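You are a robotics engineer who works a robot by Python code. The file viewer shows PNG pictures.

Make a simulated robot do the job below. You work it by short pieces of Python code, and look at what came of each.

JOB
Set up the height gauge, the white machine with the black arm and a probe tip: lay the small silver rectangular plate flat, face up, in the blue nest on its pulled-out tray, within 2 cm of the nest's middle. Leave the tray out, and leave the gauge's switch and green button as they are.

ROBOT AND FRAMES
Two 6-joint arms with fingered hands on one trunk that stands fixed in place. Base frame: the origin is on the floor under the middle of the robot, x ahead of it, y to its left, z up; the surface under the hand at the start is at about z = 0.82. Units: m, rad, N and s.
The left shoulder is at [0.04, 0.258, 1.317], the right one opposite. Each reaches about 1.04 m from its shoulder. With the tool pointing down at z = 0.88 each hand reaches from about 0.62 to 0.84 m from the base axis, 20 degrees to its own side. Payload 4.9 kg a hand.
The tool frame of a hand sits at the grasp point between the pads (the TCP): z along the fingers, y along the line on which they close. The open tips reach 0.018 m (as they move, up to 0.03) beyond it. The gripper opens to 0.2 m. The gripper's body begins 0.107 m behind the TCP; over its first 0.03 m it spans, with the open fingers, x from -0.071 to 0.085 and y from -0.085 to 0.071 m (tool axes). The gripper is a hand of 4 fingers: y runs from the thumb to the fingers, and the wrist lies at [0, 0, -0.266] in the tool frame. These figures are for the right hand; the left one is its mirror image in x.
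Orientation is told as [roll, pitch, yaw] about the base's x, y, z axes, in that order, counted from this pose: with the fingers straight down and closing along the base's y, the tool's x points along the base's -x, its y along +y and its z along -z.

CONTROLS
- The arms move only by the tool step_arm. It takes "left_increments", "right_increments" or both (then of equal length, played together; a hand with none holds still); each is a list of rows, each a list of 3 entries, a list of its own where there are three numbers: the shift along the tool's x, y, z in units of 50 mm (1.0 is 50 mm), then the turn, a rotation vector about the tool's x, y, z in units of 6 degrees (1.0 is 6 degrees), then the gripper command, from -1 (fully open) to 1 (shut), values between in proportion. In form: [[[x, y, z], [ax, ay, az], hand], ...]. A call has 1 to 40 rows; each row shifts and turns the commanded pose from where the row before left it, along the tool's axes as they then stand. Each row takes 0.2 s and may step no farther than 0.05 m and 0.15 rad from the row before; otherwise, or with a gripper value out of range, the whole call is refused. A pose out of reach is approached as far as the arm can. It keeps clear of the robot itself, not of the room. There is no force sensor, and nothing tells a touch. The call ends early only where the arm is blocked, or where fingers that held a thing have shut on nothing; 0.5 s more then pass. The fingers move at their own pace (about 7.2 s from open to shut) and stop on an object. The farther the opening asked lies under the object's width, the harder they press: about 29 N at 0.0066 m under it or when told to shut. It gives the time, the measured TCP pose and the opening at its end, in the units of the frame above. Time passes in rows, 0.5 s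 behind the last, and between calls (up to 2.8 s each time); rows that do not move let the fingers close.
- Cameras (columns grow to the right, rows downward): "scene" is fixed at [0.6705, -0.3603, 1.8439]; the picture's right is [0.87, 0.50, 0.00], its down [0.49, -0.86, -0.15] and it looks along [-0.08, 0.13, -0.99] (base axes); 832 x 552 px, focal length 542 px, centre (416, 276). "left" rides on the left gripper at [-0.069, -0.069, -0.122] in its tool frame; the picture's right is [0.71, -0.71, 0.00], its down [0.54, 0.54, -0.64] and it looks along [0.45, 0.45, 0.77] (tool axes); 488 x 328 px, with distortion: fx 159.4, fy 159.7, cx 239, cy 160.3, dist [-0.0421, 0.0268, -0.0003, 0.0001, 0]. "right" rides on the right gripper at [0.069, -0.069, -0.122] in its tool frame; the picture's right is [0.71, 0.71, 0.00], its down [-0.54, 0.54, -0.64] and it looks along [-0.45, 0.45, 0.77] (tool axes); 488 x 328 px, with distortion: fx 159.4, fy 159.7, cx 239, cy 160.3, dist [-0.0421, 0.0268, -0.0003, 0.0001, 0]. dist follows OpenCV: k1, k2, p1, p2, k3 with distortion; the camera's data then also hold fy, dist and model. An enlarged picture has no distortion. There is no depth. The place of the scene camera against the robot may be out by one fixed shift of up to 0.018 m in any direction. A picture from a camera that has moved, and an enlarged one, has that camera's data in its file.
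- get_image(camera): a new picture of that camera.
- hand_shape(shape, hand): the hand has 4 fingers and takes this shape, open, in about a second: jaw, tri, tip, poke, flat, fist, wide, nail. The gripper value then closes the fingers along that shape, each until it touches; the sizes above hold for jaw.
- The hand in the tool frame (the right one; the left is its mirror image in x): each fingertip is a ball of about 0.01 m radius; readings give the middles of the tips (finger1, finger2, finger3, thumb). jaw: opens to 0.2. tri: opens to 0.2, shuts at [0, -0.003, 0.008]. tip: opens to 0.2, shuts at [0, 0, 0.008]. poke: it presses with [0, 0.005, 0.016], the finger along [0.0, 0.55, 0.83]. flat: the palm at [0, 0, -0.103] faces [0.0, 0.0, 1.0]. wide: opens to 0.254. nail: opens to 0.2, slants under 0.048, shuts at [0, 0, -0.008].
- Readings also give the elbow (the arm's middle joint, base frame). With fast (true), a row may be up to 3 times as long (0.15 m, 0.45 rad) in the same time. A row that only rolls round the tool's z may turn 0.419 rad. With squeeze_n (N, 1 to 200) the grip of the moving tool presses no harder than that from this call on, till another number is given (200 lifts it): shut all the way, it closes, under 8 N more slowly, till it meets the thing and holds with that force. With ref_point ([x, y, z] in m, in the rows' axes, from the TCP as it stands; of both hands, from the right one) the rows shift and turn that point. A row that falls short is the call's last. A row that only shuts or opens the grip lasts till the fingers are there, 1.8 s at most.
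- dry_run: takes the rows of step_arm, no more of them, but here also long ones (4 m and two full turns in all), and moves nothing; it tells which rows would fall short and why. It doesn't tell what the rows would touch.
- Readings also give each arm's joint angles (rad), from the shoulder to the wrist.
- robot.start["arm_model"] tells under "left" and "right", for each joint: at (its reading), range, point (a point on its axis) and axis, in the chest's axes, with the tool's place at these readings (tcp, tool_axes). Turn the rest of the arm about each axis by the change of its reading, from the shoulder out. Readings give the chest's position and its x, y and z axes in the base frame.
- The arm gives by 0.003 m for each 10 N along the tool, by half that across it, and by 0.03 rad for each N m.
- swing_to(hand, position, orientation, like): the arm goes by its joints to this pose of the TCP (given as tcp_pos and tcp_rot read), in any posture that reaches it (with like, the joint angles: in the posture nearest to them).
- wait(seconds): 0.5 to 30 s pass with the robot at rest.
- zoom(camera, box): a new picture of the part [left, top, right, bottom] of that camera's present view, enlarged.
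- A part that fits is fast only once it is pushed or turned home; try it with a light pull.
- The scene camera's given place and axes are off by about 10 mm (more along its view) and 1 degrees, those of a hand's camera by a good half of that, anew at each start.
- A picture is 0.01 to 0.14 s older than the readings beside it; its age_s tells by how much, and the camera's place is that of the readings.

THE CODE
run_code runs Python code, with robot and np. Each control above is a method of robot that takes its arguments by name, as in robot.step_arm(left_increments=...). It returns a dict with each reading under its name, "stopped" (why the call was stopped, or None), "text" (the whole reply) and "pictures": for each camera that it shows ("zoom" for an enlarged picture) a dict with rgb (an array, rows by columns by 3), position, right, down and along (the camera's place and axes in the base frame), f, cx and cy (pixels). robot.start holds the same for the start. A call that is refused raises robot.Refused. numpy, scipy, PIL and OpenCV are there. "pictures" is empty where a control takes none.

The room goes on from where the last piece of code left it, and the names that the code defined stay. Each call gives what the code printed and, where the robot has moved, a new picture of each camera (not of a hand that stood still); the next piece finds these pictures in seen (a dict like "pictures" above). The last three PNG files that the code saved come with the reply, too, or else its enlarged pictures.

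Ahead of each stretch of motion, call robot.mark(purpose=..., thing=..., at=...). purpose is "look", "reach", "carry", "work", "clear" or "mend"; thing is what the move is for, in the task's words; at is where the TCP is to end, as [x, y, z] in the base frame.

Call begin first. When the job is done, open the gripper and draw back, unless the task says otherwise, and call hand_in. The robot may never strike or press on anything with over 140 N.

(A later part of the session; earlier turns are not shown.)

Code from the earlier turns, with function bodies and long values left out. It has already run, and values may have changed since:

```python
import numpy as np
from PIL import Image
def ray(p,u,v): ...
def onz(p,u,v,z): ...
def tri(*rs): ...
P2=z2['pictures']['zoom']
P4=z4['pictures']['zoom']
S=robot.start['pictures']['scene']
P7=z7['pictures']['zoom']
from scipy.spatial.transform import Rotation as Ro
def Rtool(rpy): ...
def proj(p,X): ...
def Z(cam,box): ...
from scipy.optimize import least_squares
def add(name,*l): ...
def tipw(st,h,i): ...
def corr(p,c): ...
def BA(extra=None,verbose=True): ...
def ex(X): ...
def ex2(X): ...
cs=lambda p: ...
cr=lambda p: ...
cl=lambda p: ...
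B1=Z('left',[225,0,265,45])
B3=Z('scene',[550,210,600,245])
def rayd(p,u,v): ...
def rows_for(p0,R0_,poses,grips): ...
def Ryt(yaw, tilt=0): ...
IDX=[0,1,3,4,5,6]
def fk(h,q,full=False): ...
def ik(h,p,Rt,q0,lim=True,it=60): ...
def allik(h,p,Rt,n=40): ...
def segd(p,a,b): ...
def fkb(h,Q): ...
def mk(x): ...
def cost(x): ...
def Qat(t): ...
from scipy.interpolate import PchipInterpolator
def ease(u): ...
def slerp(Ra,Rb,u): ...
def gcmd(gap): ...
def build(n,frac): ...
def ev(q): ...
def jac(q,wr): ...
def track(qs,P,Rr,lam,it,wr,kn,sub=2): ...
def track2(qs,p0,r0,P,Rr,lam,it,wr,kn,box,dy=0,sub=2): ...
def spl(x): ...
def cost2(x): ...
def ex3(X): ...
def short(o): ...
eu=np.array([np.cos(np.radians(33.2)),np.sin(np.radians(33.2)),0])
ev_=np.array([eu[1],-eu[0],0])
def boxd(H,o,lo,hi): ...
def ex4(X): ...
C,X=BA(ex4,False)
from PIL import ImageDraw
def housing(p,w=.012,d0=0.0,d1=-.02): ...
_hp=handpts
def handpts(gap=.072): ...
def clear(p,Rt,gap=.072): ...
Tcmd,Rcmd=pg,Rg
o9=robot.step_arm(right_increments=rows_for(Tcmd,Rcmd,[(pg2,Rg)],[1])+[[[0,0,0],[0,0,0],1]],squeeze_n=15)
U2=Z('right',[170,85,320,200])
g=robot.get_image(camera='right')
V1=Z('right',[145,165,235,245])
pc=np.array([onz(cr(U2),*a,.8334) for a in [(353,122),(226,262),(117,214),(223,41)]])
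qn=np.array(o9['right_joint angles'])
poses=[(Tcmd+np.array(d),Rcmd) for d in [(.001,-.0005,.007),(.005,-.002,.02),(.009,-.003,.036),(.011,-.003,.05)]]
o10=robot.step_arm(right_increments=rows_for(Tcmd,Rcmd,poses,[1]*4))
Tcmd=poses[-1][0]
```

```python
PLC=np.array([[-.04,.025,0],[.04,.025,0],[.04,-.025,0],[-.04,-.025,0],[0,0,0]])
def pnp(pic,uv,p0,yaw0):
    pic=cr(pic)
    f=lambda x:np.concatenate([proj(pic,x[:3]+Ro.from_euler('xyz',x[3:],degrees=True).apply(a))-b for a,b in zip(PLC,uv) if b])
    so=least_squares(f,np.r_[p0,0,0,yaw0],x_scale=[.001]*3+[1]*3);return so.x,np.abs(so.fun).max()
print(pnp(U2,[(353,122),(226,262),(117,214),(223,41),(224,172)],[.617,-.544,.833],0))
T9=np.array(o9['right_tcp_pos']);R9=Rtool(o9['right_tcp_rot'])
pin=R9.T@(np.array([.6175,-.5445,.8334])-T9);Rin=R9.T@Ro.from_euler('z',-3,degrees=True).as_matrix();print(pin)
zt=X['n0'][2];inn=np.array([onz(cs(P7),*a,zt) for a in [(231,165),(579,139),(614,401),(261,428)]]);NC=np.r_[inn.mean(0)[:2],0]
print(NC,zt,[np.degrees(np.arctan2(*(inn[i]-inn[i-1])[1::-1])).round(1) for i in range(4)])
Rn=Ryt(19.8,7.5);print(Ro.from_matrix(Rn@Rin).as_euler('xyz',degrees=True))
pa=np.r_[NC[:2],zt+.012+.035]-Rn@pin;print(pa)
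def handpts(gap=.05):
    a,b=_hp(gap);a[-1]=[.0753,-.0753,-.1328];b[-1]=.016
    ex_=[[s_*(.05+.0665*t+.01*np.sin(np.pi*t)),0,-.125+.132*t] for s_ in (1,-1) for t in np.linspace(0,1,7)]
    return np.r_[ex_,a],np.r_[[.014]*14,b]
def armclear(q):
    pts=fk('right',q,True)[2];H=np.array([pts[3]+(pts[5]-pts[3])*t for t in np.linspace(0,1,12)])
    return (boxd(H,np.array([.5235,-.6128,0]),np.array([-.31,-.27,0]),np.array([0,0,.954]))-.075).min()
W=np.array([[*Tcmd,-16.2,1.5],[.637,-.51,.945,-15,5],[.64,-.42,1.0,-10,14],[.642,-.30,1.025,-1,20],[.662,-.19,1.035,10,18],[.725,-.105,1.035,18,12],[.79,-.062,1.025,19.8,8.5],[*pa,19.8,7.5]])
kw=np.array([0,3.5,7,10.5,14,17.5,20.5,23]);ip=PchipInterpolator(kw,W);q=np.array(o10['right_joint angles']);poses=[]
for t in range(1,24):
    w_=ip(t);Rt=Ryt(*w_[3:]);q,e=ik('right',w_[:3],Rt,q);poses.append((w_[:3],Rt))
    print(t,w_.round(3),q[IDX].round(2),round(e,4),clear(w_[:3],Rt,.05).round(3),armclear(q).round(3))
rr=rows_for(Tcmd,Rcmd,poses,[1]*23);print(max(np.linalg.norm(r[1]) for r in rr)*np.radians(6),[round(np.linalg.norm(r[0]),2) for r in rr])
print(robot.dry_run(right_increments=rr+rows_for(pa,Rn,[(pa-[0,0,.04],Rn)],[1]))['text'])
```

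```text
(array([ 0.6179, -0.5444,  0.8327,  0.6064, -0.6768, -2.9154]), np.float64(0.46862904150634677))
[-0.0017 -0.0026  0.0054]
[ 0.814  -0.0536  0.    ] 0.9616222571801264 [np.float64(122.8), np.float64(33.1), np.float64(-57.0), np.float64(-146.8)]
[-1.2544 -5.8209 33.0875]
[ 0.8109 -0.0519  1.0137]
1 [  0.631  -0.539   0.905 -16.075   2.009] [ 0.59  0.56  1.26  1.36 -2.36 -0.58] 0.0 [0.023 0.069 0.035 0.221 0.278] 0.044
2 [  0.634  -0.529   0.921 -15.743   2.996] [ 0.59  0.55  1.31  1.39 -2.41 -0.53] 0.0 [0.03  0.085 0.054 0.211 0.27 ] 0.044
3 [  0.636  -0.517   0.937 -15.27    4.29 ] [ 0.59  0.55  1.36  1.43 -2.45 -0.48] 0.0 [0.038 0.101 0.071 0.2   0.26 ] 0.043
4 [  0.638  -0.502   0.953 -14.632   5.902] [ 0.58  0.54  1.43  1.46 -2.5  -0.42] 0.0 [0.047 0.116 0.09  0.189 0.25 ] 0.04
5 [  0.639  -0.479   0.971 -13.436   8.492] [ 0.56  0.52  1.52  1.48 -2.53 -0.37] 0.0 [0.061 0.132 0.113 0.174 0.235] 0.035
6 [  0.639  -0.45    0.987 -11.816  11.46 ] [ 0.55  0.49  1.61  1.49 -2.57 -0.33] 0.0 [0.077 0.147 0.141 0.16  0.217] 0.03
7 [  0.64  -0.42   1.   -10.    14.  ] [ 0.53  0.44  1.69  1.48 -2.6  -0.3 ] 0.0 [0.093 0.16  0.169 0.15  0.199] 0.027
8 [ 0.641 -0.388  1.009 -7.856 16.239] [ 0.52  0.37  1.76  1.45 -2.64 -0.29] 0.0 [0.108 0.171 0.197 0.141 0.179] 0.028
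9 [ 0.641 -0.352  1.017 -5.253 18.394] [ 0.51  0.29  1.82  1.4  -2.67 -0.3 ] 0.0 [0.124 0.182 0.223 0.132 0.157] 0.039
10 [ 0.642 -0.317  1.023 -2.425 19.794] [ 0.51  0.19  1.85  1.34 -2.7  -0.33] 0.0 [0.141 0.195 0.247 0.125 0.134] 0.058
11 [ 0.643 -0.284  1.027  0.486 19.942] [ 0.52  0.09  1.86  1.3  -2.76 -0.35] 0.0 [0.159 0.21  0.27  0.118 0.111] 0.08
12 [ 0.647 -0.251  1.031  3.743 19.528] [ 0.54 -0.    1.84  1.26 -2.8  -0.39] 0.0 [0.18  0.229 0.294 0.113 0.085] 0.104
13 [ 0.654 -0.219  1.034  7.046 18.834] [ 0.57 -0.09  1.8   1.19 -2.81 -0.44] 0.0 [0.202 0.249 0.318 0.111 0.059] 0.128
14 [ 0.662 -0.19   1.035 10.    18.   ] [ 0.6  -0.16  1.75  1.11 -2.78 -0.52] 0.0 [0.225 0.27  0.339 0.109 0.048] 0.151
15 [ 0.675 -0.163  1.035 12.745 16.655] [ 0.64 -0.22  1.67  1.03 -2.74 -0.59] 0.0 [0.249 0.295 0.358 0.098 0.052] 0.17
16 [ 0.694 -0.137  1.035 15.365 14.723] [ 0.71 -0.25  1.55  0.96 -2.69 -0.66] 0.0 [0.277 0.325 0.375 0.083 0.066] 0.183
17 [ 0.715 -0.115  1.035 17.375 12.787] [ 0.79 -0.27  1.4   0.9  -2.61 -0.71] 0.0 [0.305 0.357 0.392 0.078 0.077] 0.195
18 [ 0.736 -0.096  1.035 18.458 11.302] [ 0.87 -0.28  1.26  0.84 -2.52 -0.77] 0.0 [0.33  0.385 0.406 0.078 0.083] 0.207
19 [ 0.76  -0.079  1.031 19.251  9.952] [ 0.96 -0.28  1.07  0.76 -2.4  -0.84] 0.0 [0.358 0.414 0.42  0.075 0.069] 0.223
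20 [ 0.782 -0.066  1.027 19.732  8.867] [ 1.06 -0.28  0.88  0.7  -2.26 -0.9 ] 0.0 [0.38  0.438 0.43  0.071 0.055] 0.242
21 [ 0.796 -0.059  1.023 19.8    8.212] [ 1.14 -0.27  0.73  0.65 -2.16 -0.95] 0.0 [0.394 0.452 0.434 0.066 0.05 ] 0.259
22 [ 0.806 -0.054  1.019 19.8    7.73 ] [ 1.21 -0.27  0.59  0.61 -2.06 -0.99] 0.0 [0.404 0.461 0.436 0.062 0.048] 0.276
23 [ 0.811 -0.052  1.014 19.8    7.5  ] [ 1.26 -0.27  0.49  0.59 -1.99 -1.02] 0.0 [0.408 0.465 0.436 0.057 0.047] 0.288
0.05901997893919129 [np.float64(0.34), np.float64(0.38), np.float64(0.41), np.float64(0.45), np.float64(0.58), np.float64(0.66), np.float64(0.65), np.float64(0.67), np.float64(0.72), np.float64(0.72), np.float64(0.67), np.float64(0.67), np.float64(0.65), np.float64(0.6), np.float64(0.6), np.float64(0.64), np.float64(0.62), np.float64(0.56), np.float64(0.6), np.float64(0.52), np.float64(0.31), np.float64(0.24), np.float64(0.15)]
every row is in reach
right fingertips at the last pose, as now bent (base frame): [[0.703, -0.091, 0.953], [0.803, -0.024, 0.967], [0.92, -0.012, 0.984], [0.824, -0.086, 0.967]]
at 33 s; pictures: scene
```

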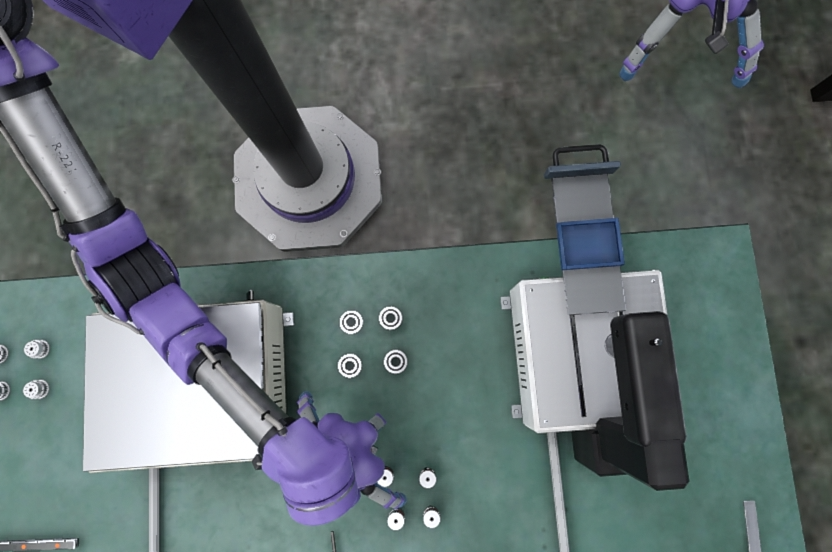

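```python
W[3,4]=21.5;W[4,4]=20;W[5,4]=13
ip=PchipInterpolator(kw,W);poses=[(w_[:3],Ryt(*w_[3:])) for w_ in ip(np.arange(1,24))]
rr=rows_for(Tcmd,Rcmd,poses,[1]*23)
fp=tri(ray(cs(P2),456,83),ray(cl(P4),197,280))[0];print('panel',(fp-NC)@eu,(fp-NC)@ev_,fp[2])
d=robot.dry_run(right_increments=rr)['text'];print(d)
if d.startswith('every'):
    o11=robot.step_arm(right_increments=rr);short(o11)
    Tcmd,Rcmd=poses[-1];print(Tcmd,[tipw(o11,'right',i) for i in range(4)])
    U4=Z('right',[170,85,320,200]);U5=Z('right',[165,55,335,185]);U6=Z('scene',[490,130,720,340])
```

```text
panel 0.0737898550390776 -0.14258585851289554 0.9457485572250417
every row is in reach
right fingertips at the last pose, as now bent (base frame): [[0.702, -0.091, 0.993], [0.803, -0.024, 1.007], [0.92, -0.012, 1.024], [0.824, -0.086, 1.007]]
t 38.4 None
right_tcp_pos: [0.8115, -0.0519, 1.0141]
right_tcp_rot: [0.002, -0.13, 0.341]
right_finger_gap: 0.0504
right_shape: tip
right_fingertips: [[0.1152, -0.0002, 0.0054], [0.0002, 0.0295, 0.0075], [-0.116, -0.0002, 0.0059], [0.0007, -0.0374, 0.0072]]
right_joint angles: [1.271, -0.265, 0.0, 0.466, 0.585, -1.974, -1.025]
right_elbow: [0.3949, -0.1587, 1.2383]
right joints allow a turn about the tool's z of: [4.014, -1.92]

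[ 0.8109 -0.0519  1.0137] [array([ 0.7046, -0.09  ,  0.9938]), array([ 0.8024, -0.0238,  1.0067]), array([ 0.9207, -0.0134,  1.0233]), array([ 0.8242, -0.087 ,  1.0068])]
at 38 s; pictures: scene, right, 139_zoom.png, 140_zoom.png, 141_zoom.png
```

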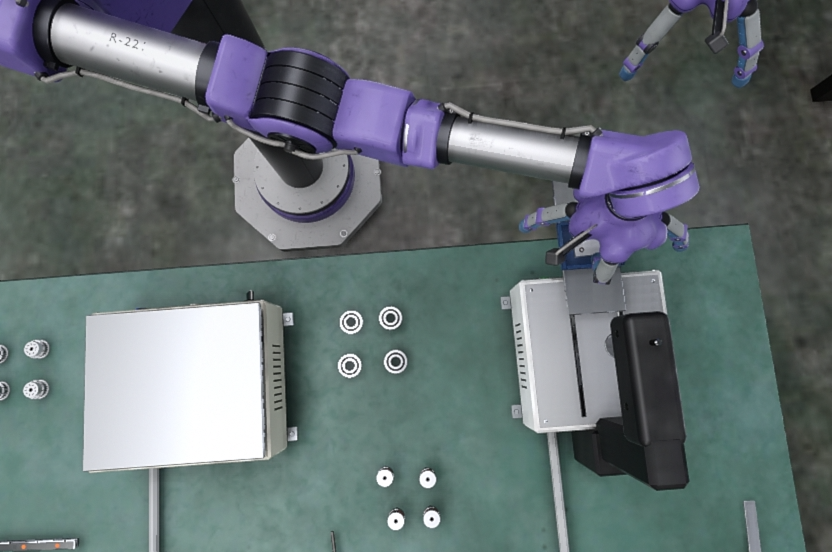

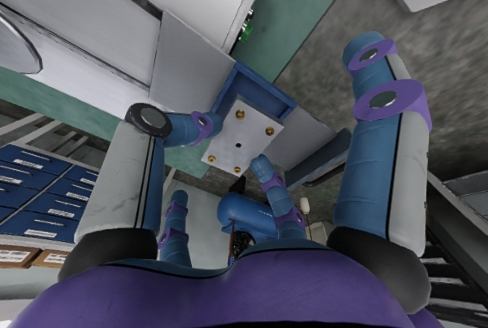

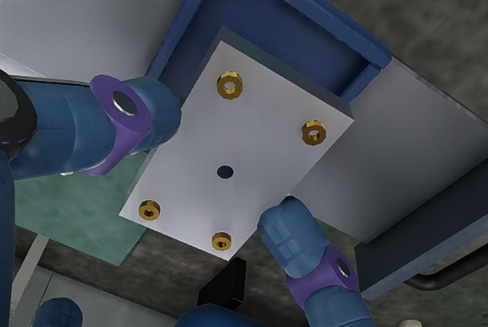

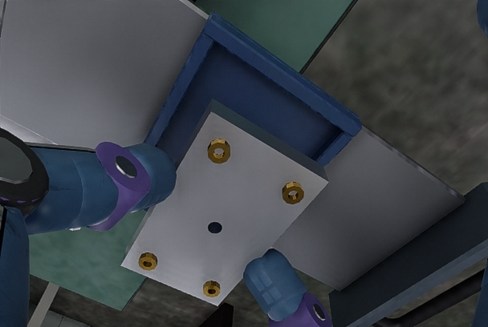

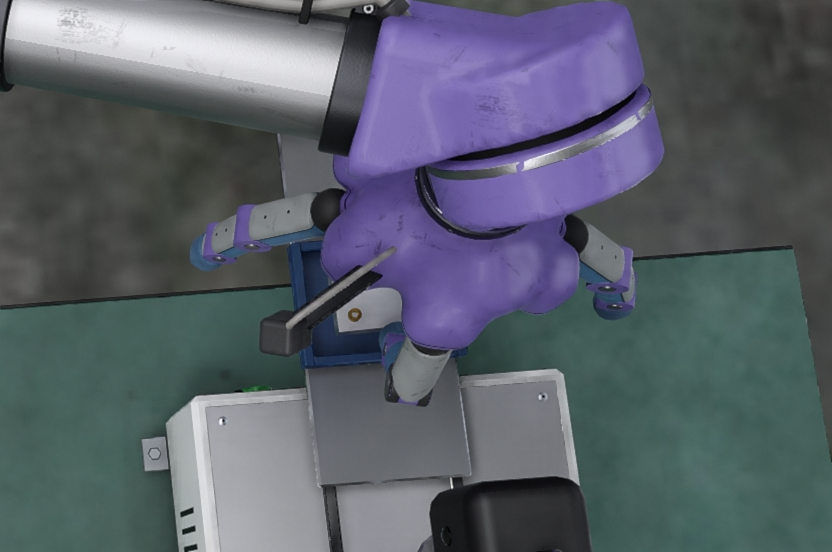

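```python
U7=Z('right',[210,52,310,125])
def bright(pic,s=2,g=.55):
    a=(255*(pic['rgb']/255.)**g).astype('uint8');return Image.fromarray(a).resize((a.shape[1]*s,a.shape[0]*s),Image.LANCZOS)
def rect(c,hu,hv,z): return [np.r_[c[:2],z]+eu*a*hu+ev_*b*hv for a,b in [(-1,-1),(1,-1),(1,1),(-1,1)]]
im=bright(U7);im.save('n0.png');dr=ImageDraw.Draw(im)
for r_,col in [(rect(NC,.045,.0343,zt),'red'),(rect(NC,.051,.040,zt),'yellow'),(rect(NC,.045,.0343,zt-.007),'lime')]:
    uv=[tuple(2*proj(cr(U7),x)+.5) for x in r_];dr.line(uv+uv[:1],col)
im.save('n1.png')
xp,e=pnp(U4,[(354,120),(227,260),(118,215),(222,40),(225,172)],[.814,-.053,1.01],33);print(xp,e)
T11=np.array(o11['right_tcp_pos']);R11=Rtool(o11['right_tcp_rot']);print(T11+R11@pin,Ro.from_matrix(R11@Rin).as_euler('xyz',degrees=True))
print(tri(ray(cs(U6),338,332),ray(cr(U4),222,40)),T11+R11@(pin+Rin@PLC[3]))
```

```text
[ 0.8134 -0.0548  1.0106 -1.845  -5.7744 33.6349] 0.2093901154411526
[ 0.8146 -0.0536  1.009 ] [-1.1313 -5.7969 32.8278]
(array([ 0.7935, -0.0993,  1.0097]), [np.float64(0.0007084110379998484), np.float64(0.0007084110379998234)]) [ 0.7946 -0.0962  1.0055]
at 38 s; pictures: n0.png, n1.png
```

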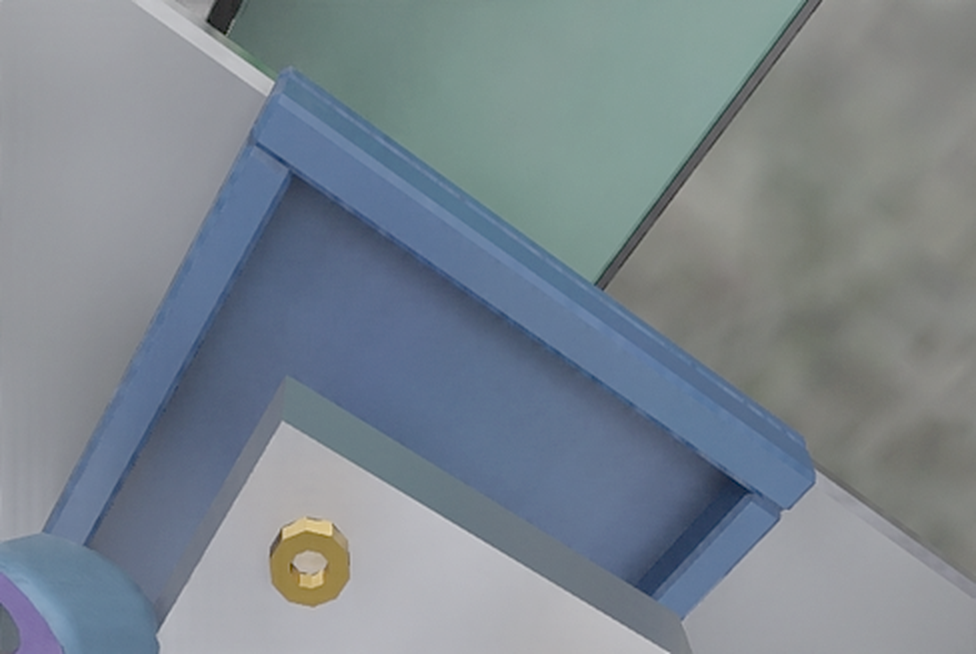

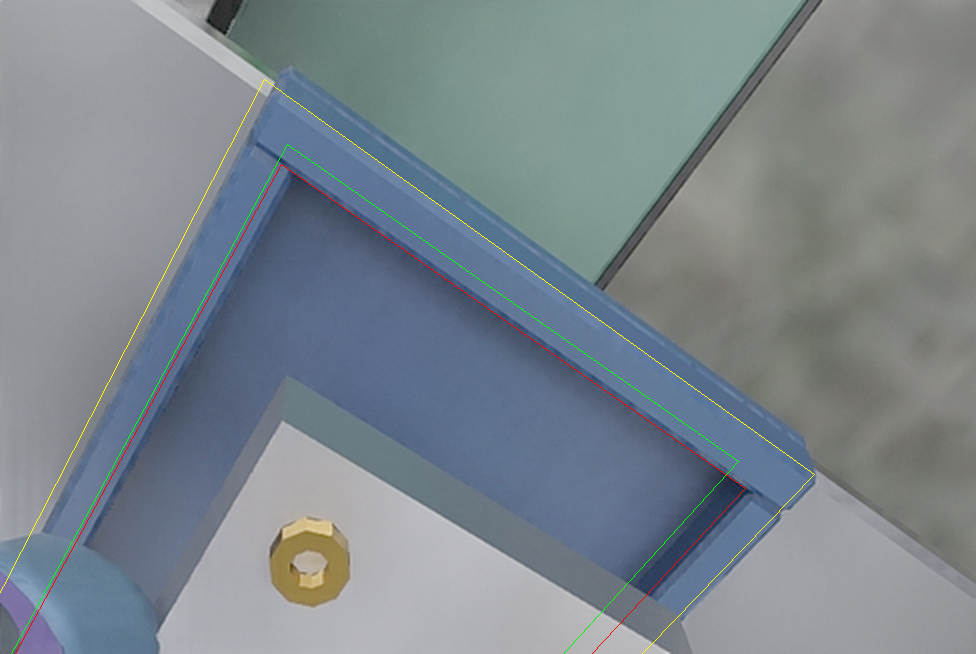

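```python
a=tri(ray(cr(U7),145.3,86.8),ray(cs(P7),261,428));b=tri(ray(cr(U7),374.8,245.3),ray(cs(B3),201,243),ray(cl(B1),264,196));print(a,b)
print([( (x-NC)@eu,(x-NC)@ev_) for x in (a[0],b[0])])
for z in (.958,.960,.962):
    A_=[onz(cr(U7),*uv,z) for uv in [(145.3,86.8),(374.8,245.3)]];print(z,[((x-NC)@eu).round(4) for x in A_],[((x-NC)@ev_).round(4) for x in A_])
o_,d_=ray(cr(U7),320,290);vv=(b[0]-NC)@ev_;print('floor',o_+d_*(vv-(o_-NC)@ev_)/(d_@ev_))
print('plate uv',(xp[:3]-NC)@eu,(xp[:3]-NC)@ev_)
```

```text
(array([ 0.7974, -0.1026,  0.9478]), [np.float64(0.0003296505206772756), np.float64(0.00032965052067736897)]) (array([ 0.7574, -0.0492,  0.962 ]), [np.float64(0.0003467387977343783), np.float64(0.00034251513758165456), np.float64(0.00013950643956826172)])
[(np.float64(-0.04075537036547155), np.float64(0.03196356905273924)), (np.float64(-0.044910976183551), np.float64(-0.03459021329316467))]
0.958 [np.float64(-0.0436), np.float64(-0.0439)] [np.float64(0.0326), np.float64(-0.0368)]
0.96 [np.float64(-0.0442), np.float64(-0.0445)] [np.float64(0.0327), np.float64(-0.0358)]
0.962 [np.float64(-0.0448), np.float64(-0.0451)] [np.float64(0.0329), np.float64(-0.0349)]
floor [ 0.7737 -0.0386  0.9564]
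plate uv -0.0011797077919214283 0.0007023608752472113
at 38 s; pictures: none, as the robot has not moved
```

```python
pp=Tcmd-.0007*eu-.0013*ev_-[0,0,.0342]
robot.mark(purpose='carry',thing='small silver rectangular plate',at=pp.tolist())
poses=[(Tcmd+(pp-Tcmd)*a,Rcmd) for a in (.25,.55,.78,.92,1)]
o12=robot.step_arm(right_increments=rows_for(Tcmd,Rcmd,poses,[1]*5));short(o12)
Tcmd=pp;print(Tcmd,[tipw(o12,'right',i) for i in range(4)])
U8=Z('right',[165,70,325,195]);bright(U8).save('n2.png')
```

```text
t 39.9 None
right_tcp_pos: [0.8101, -0.0508, 0.9793]
right_tcp_rot: [0.001, -0.134, 0.341]
right_finger_gap: 0.0504
right_shape: tip
right_fingertips: [[0.1152, -0.0002, 0.0054], [0.0002, 0.0295, 0.0075], [-0.116, -0.0002, 0.0059], [0.0007, -0.0374, 0.0072]]
right_joint angles: [1.222, -0.265, 0.0, 0.468, 0.539, -1.906, -1.061]
right_elbow: [0.3891, -0.1617, 1.2236]
right joints allow a turn about the tool's z of: [4.014, -1.92]

[ 0.8096 -0.0512  0.9795] [array([ 0.7033, -0.0889,  0.9586]), array([ 0.801 , -0.0227,  0.9719]), array([ 0.9192, -0.0123,  0.989 ]), array([ 0.8229, -0.0859,  0.972 ])]
at 40 s; pictures: scene, right, n2.png
```

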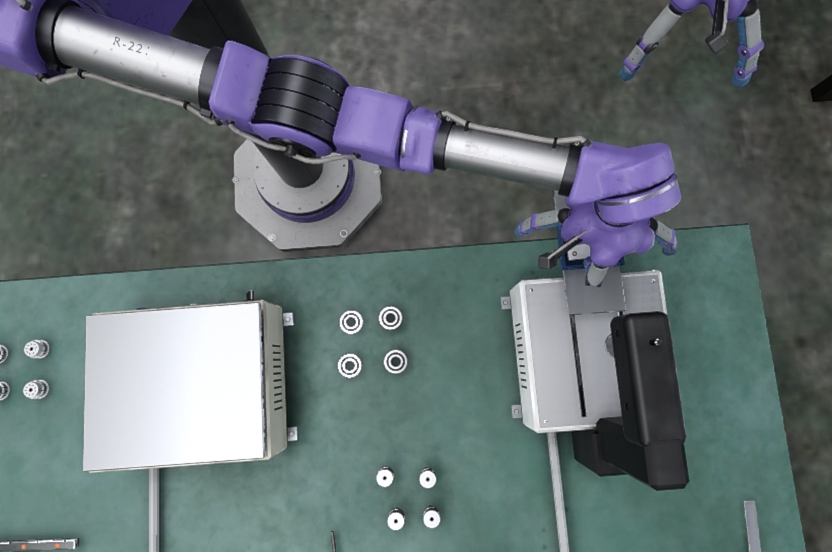

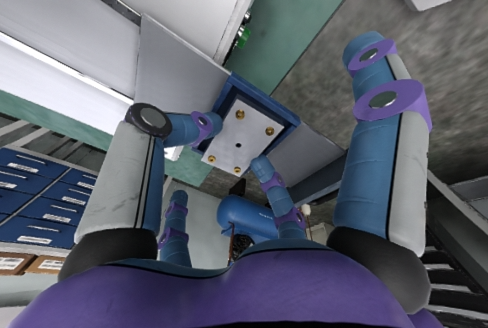

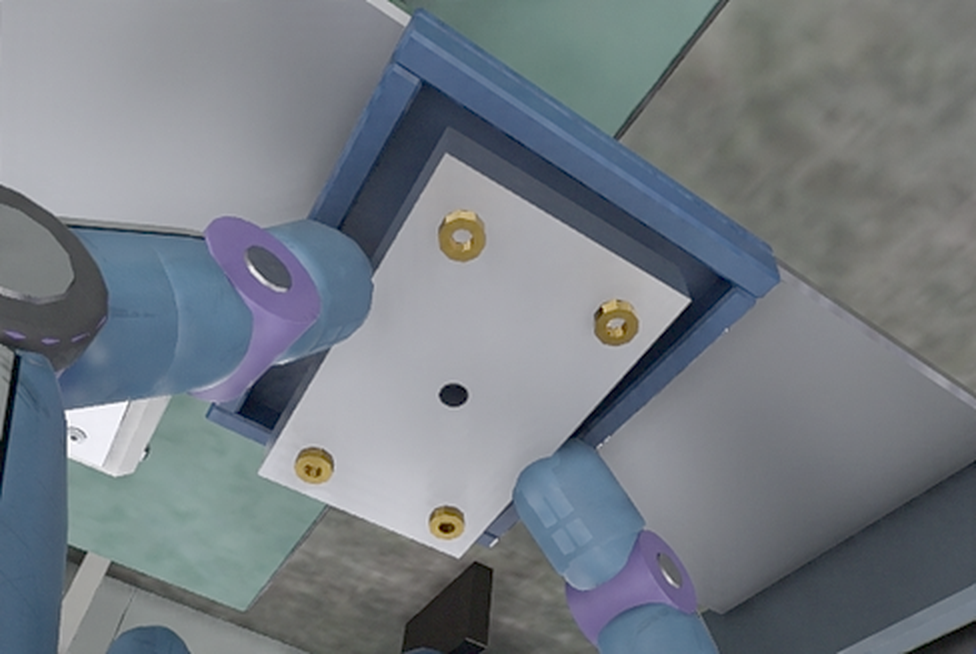

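```python
uvw=lambda x:np.array([(x-NC)@eu,(x-NC)@ev_,x[2]])
cn=[uvw(onz(cr(U8),a/2,b/2,.9615)) for a,b in [(422,80),(733,283),(237,412)]];print(cn)
xp,e=pnp(U8,[(345.5,150.5),(229,279),(128.5,237),(222.5,76.5),(226.5,197)],[.814,-.053,.975],33);print(xp,e)
bot=[uvw(xp[:3]+Ro.from_euler('xyz',xp[3:],degrees=True).apply(a-[0,0,.012])) for a in PLC[:4]];print(bot)
gn=bot[3][0]-cn[0][0];gf=cn[2][0]-bot[2][0];print(gn,gf)
if min(gn,gf)>.0025:
    robot.mark(purpose='clear',thing='small silver rectangular plate',at=[.69,-.07,1.10])
    o13=robot.step_arm(right_increments=[[[0,0,0],[0,0,0],gcmd(.068)]]);short(o13)
    print([tipw(o13,'right',i) for i in range(4)])
    U9=Z('right',[165,70,325,195]);bright(U9).save('n3.png')
```

```text
[array([-0.0454,  0.0332,  0.9615]), array([-0.0453, -0.0332,  0.9615]), array([0.0418, 0.033 , 0.9615])]
[ 0.8121 -0.055   0.9751 -1.0249 -5.4332 33.8246] 0.6677767275179463
[array([-0.0412, -0.0242,  0.9589]), array([ 0.0384, -0.025 ,  0.9665]), array([0.0389, 0.025 , 0.9674]), array([-0.0407,  0.0258,  0.9598])]
0.00464313081908195 0.0029284950869877327
t 41.2 None
right_tcp_pos: [0.8097, -0.0516, 0.9814]
right_tcp_rot: [0.001, -0.134, 0.341]
right_finger_gap: 0.0673
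right_shape: tip
right_fingertips: [[0.138, -0.0006, -0.0067], [0.0007, 0.0434, 0.0076], [-0.1434, 0.0008, -0.0123], [-0.0002, -0.0428, 0.0084]]
right_joint angles: [1.223, -0.265, 0.0, 0.466, 0.539, -1.906, -1.061]
right_elbow: [0.3891, -0.1617, 1.2236]
right joints allow a turn about the tool's z of: [4.014, -1.92]

[array([ 0.6802, -0.0982,  0.9696]), array([ 0.7955, -0.0106,  0.9738]), array([ 0.9418, -0.0039,  1.0127]), array([ 0.8253, -0.0915,  0.9731])]
at 41 s; pictures: scene, right, n3.png
```

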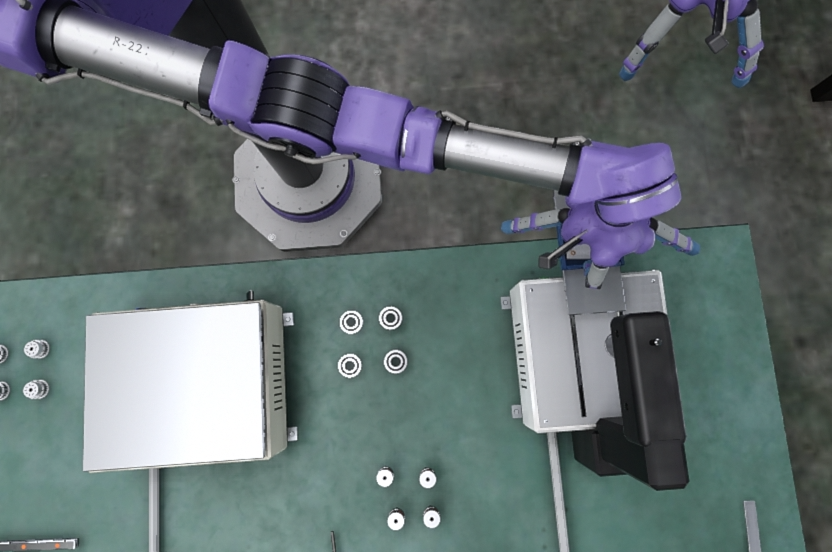

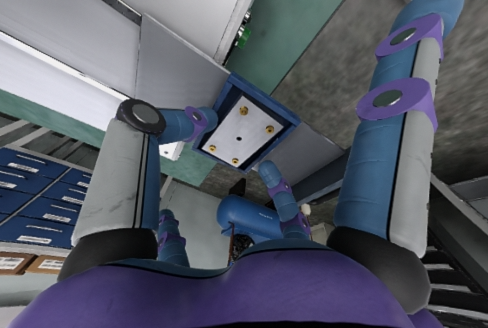

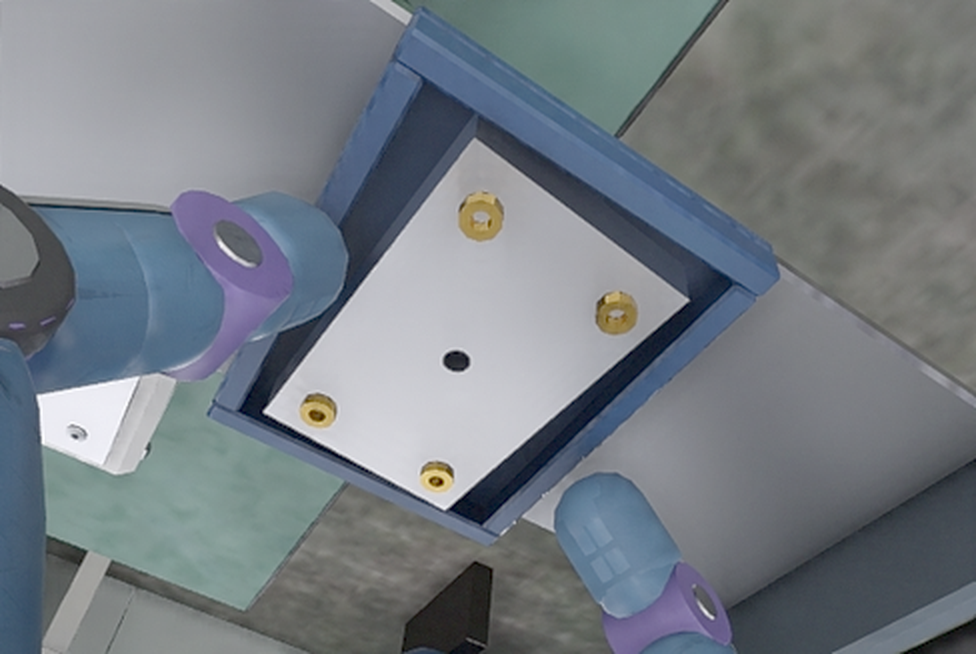

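```python
xp,e=pnp(U9,[(344.5,149.5),(222.5,255),(131,206.5),(237.5,68.5),(228,180)],[.814,-.053,.968],33);print(xp,e,uvw(xp[:3]))
W=np.array([[*Tcmd,19.8,7.5],[.803,-.051,1.015,19.8,8],[.755,-.066,1.07,19.8,14],[.685,-.105,1.10,19.8,24]])
ip=PchipInterpolator([0,3,6.5,11],W);q=np.array(o13['right_joint angles']);poses=[];ok=True
for t in range(1,12):
    w_=ip(t);Rt=Ryt(*w_[3:]);q,e=ik('right',w_[:3],Rt,q);poses.append((w_[:3],Rt));gp=min(.14,.068+max(0,t-2)*.01)
    c_=clear(w_[:3],Rt,gp);ok&=c_.min()>.015;print(t,w_.round(3),q[IDX].round(2),round(e,4),c_.round(3))
rr=rows_for(Tcmd,Rcmd,poses,[gcmd(.068)]*2+[-1]*9)
d=robot.dry_run(right_increments=rr)['text'];print(d)
if ok and d.startswith('every') and np.abs(xp[3:5]).max()<2.5:
    robot.mark(purpose='clear',thing='small silver rectangular plate',at=poses[-1][0].tolist())
    o14=robot.step_arm(right_increments=rr);short(o14);Tcmd,Rcmd=poses[-1]
```

```text
[ 0.813  -0.0533  0.9642 -0.4583  0.0337 28.512 ] 0.5301632039014805 [-0.0007 -0.0007  0.9642]
1 [ 0.809 -0.051  0.99  19.8    7.564] [ 1.22 -0.27  0.5   0.56 -1.95 -1.04] 0.0 [0.404 0.455 0.421 0.032 0.04 ]
2 [ 0.806 -0.051  1.002 19.8    7.738] [ 1.2  -0.27  0.55  0.58 -2.   -1.02] 0.0 [0.404 0.457 0.426 0.044 0.041]
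3 [ 0.803 -0.051  1.015 19.8    8.   ] [ 1.19 -0.27  0.62  0.61 -2.07 -0.98] 0.0 [0.403 0.459 0.428 0.056 0.038]
4 [ 0.795 -0.053  1.031 19.8    8.948] [ 1.13 -0.28  0.76  0.66 -2.17 -0.93] 0.0 [0.399 0.455 0.429 0.072 0.038]
5 [ 0.78  -0.057  1.049 19.8   10.805] [ 1.05 -0.29  0.95  0.71 -2.31 -0.87] 0.0 [0.389 0.445 0.428 0.09  0.044]
6 [ 0.763 -0.063  1.064 19.8   12.979] [ 0.98 -0.31  1.12  0.77 -2.42 -0.82] 0.0 [0.377 0.432 0.426 0.105 0.056]
7 [ 0.748 -0.069  1.075 19.8   14.98 ] [ 0.92 -0.32  1.25  0.81 -2.5  -0.79] 0.0 [0.365 0.419 0.422 0.116 0.069]
8 [ 0.733 -0.076  1.084 19.8   17.04 ] [ 0.87 -0.33  1.37  0.85 -2.56 -0.76] 0.0 [0.352 0.404 0.417 0.124 0.083]
9 [ 0.717 -0.085  1.091 19.8   19.232] [ 0.81 -0.33  1.49  0.88 -2.62 -0.74] 0.0 [0.338 0.389 0.412 0.132 0.097]
10 [ 0.701 -0.094  1.097 19.8   21.554] [ 0.76 -0.34  1.6   0.91 -2.66 -0.73] 0.0 [0.322 0.372 0.408 0.138 0.109]
11 [ 0.685 -0.105  1.1   19.8   24.   ] [ 0.7  -0.34  1.71  0.93 -2.69 -0.74] 0.0 [0.305 0.352 0.403 0.144 0.111]
right hand would fall short: row 8, 9, 10, 11 (row 8: the arm would meet the robot's body; short by 0.007 m and 0.017 rad; no clear posture reaches the last pose from here; it does with the tool turned by [0.227, 0.087, 0.105] rad about the base axes)
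right fingertips at the last pose, as now bent (base frame): [[0.564, -0.149, 1.05], [0.673, -0.063, 1.093], [0.804, -0.062, 1.17], [0.702, -0.144, 1.093]]
at 41 s; pictures: scene
```

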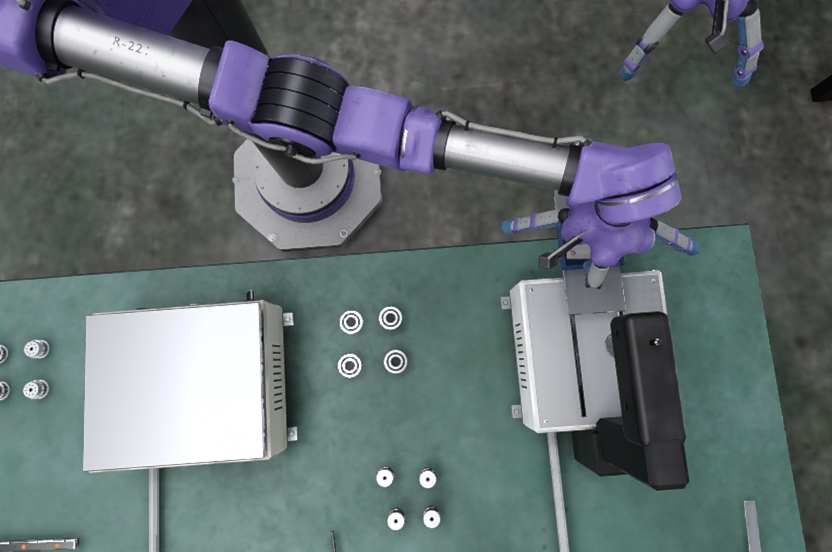

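```python
W=np.array([[*Tcmd,19.8,7.5],[.803,-.055,1.015,19.8,8],[.752,-.087,1.062,19.8,13],[.678,-.15,1.088,19.8,23]])
ip=PchipInterpolator([0,3,6.5,11],W);q=np.array(o13['right_joint angles']);poses=[];ok=True
for t in range(1,12):
    w_=ip(t);Rt=Ryt(*w_[3:]);q,e=ik('right',w_[:3],Rt,q);poses.append((w_[:3],Rt));gp=min(.14,.068+max(0,t-2)*.01)
    c_=clear(w_[:3],Rt,gp);ok&=c_.min()>.015;print(t,w_.round(3),q[IDX].round(2),round(e,4),c_.round(3))
print(clear(*poses[-1],.2))
rr=rows_for(Tcmd,Rcmd,poses,[gcmd(.068)]*2+[-1]*9)
d=robot.dry_run(right_increments=rr)['text'];print(d)
if ok and d.startswith('every'):
    robot.mark(purpose='clear',thing='small silver rectangular plate',at=poses[-1][0].tolist())
    o14=robot.step_arm(right_increments=rr);short(o14);Tcmd,Rcmd=poses[-1]
    F1=Z('scene',[490,130,720,340]);F2=Z('scene',[535,200,645,285]);F3=Z('scene',[360,455,460,540])
```

```text
1 [ 0.809 -0.052  0.991 19.8    7.565] [ 1.22 -0.27  0.5   0.56 -1.95 -1.04] 0.0 [0.404 0.455 0.421 0.033 0.039]
2 [ 0.806 -0.053  1.003 19.8    7.74 ] [ 1.2  -0.27  0.56  0.58 -2.01 -1.02] 0.0 [0.402 0.456 0.425 0.044 0.04 ]
3 [ 0.803 -0.055  1.015 19.8    8.   ] [ 1.18 -0.27  0.63  0.62 -2.08 -0.99] 0.0 [0.4   0.457 0.425 0.056 0.035]
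4 [ 0.794 -0.06   1.029 19.8    8.789] [ 1.12 -0.27  0.77  0.67 -2.19 -0.94] 0.0 [0.393 0.451 0.422 0.07  0.033]
5 [ 0.778 -0.07   1.044 19.8   10.295] [ 1.04 -0.28  0.96  0.73 -2.32 -0.87] 0.0 [0.378 0.437 0.415 0.085 0.04 ]
6 [ 0.76  -0.081  1.057 19.8   12.108] [ 0.97 -0.28  1.13  0.81 -2.45 -0.82] 0.0 [0.36  0.42  0.407 0.098 0.055]
7 [ 0.744 -0.093  1.066 19.8   13.892] [ 0.9  -0.28  1.27  0.87 -2.54 -0.77] 0.0 [0.343 0.403 0.398 0.107 0.071]
8 [ 0.728 -0.105  1.074 19.8   15.852] [ 0.85 -0.27  1.4   0.93 -2.62 -0.73] 0.0 [0.326 0.385 0.389 0.115 0.084]
9 [ 0.712 -0.119  1.08  19.8   18.034] [ 0.79 -0.26  1.52  1.   -2.7  -0.69] 0.0 [0.307 0.366 0.378 0.122 0.082]
10 [ 0.695 -0.134  1.085 19.8   20.422] [ 0.74 -0.25  1.64  1.08 -2.76 -0.66] 0.0 [0.286 0.346 0.37  0.132 0.079]
11 [ 0.678 -0.15   1.088 19.8   23.   ] [ 0.68 -0.22  1.75  1.15 -2.8  -0.63] 0.0 [0.264 0.323 0.361 0.142 0.077]
[0.2644 0.3231 0.3378 0.1452 0.0775]
every row is in reach
right fingertips at the last pose, as now bent (base frame): [[0.556, -0.194, 1.04], [0.666, -0.108, 1.081], [0.798, -0.106, 1.156], [0.695, -0.189, 1.081]]
t 43.9 None
right_tcp_pos: [0.6776, -0.1488, 1.0885]
right_tcp_rot: [0.001, -0.408, 0.343]
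right_finger_gap: 0.1998
right_shape: tip
right_fingertips: [[0.1458, -0.0003, -0.0126], [0.0, 0.1092, 0.0075], [-0.1461, 0.0005, -0.0127], [0.0003, -0.11, 0.0076]]
right_joint angles: [0.677, -0.22, 0.0, 1.754, 1.147, -2.789, -0.635]
right_elbow: [0.2935, -0.1749, 1.0526]
right joints allow a turn about the tool's z of: [3.665, -2.269]
at 44 s; pictures: scene, right, 154_zoom.png, 155_zoom.png, 156_zoom.png
```

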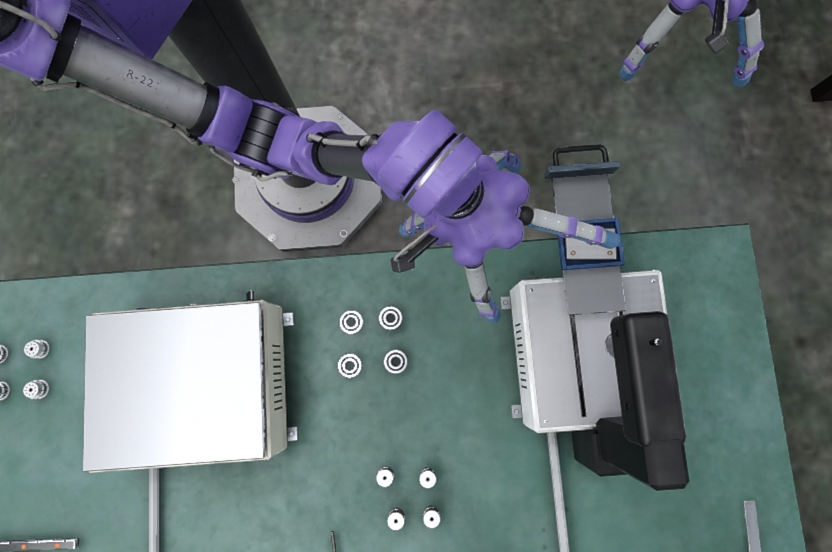

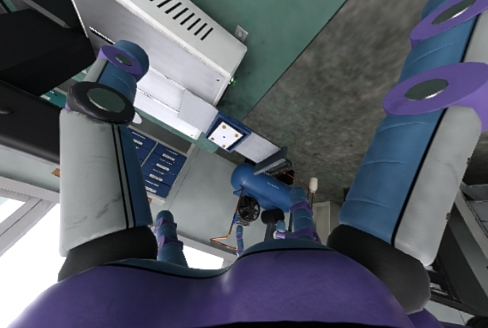

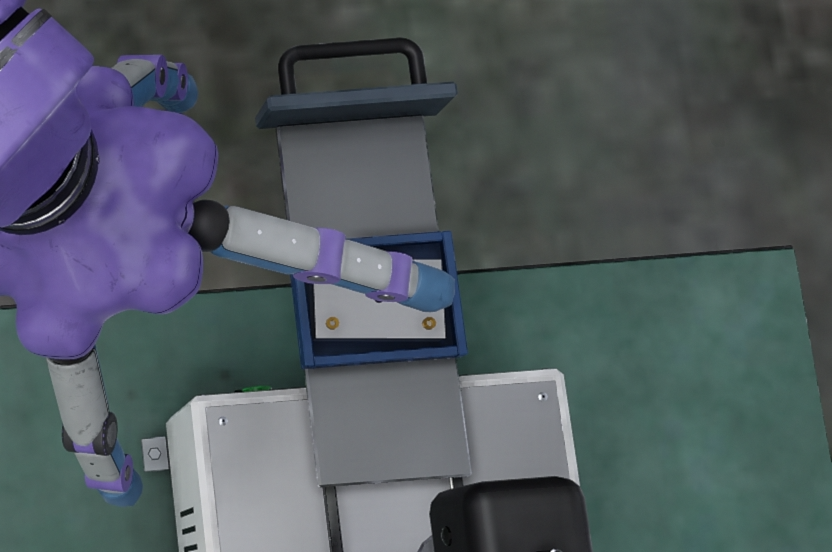

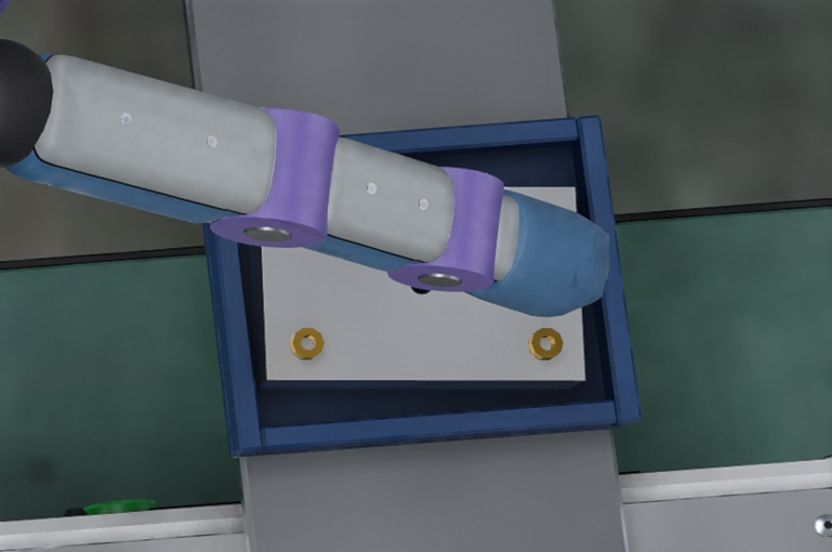

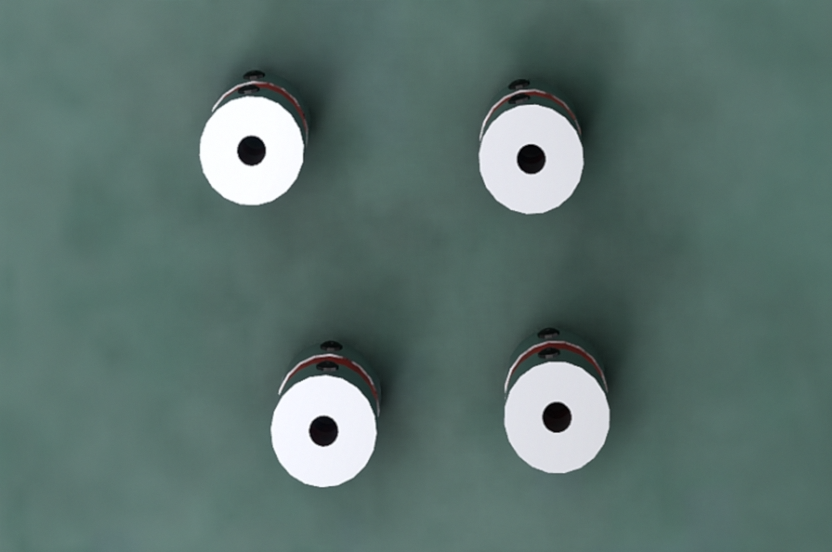

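```python
print('plate off middle',uvw((onz(cs(F2),266,380,.9642)+onz(cs(F2),575,187,.9642))/2))
print('spool moved',np.linalg.norm(onz(cs(F3),251,150,.854)-onz(cs(S),390,483,.854)))
F4=Z('right',[185,65,275,165])
```

```text
plate off middle [-0.0009  0.0007  0.9642]
spool moved 0.012535057062109382
at 44 s; pictures: 158_zoom.png
```

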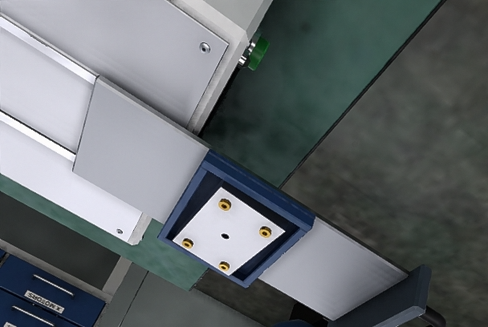

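Request:
hand_in()

```text
Handed in.
```

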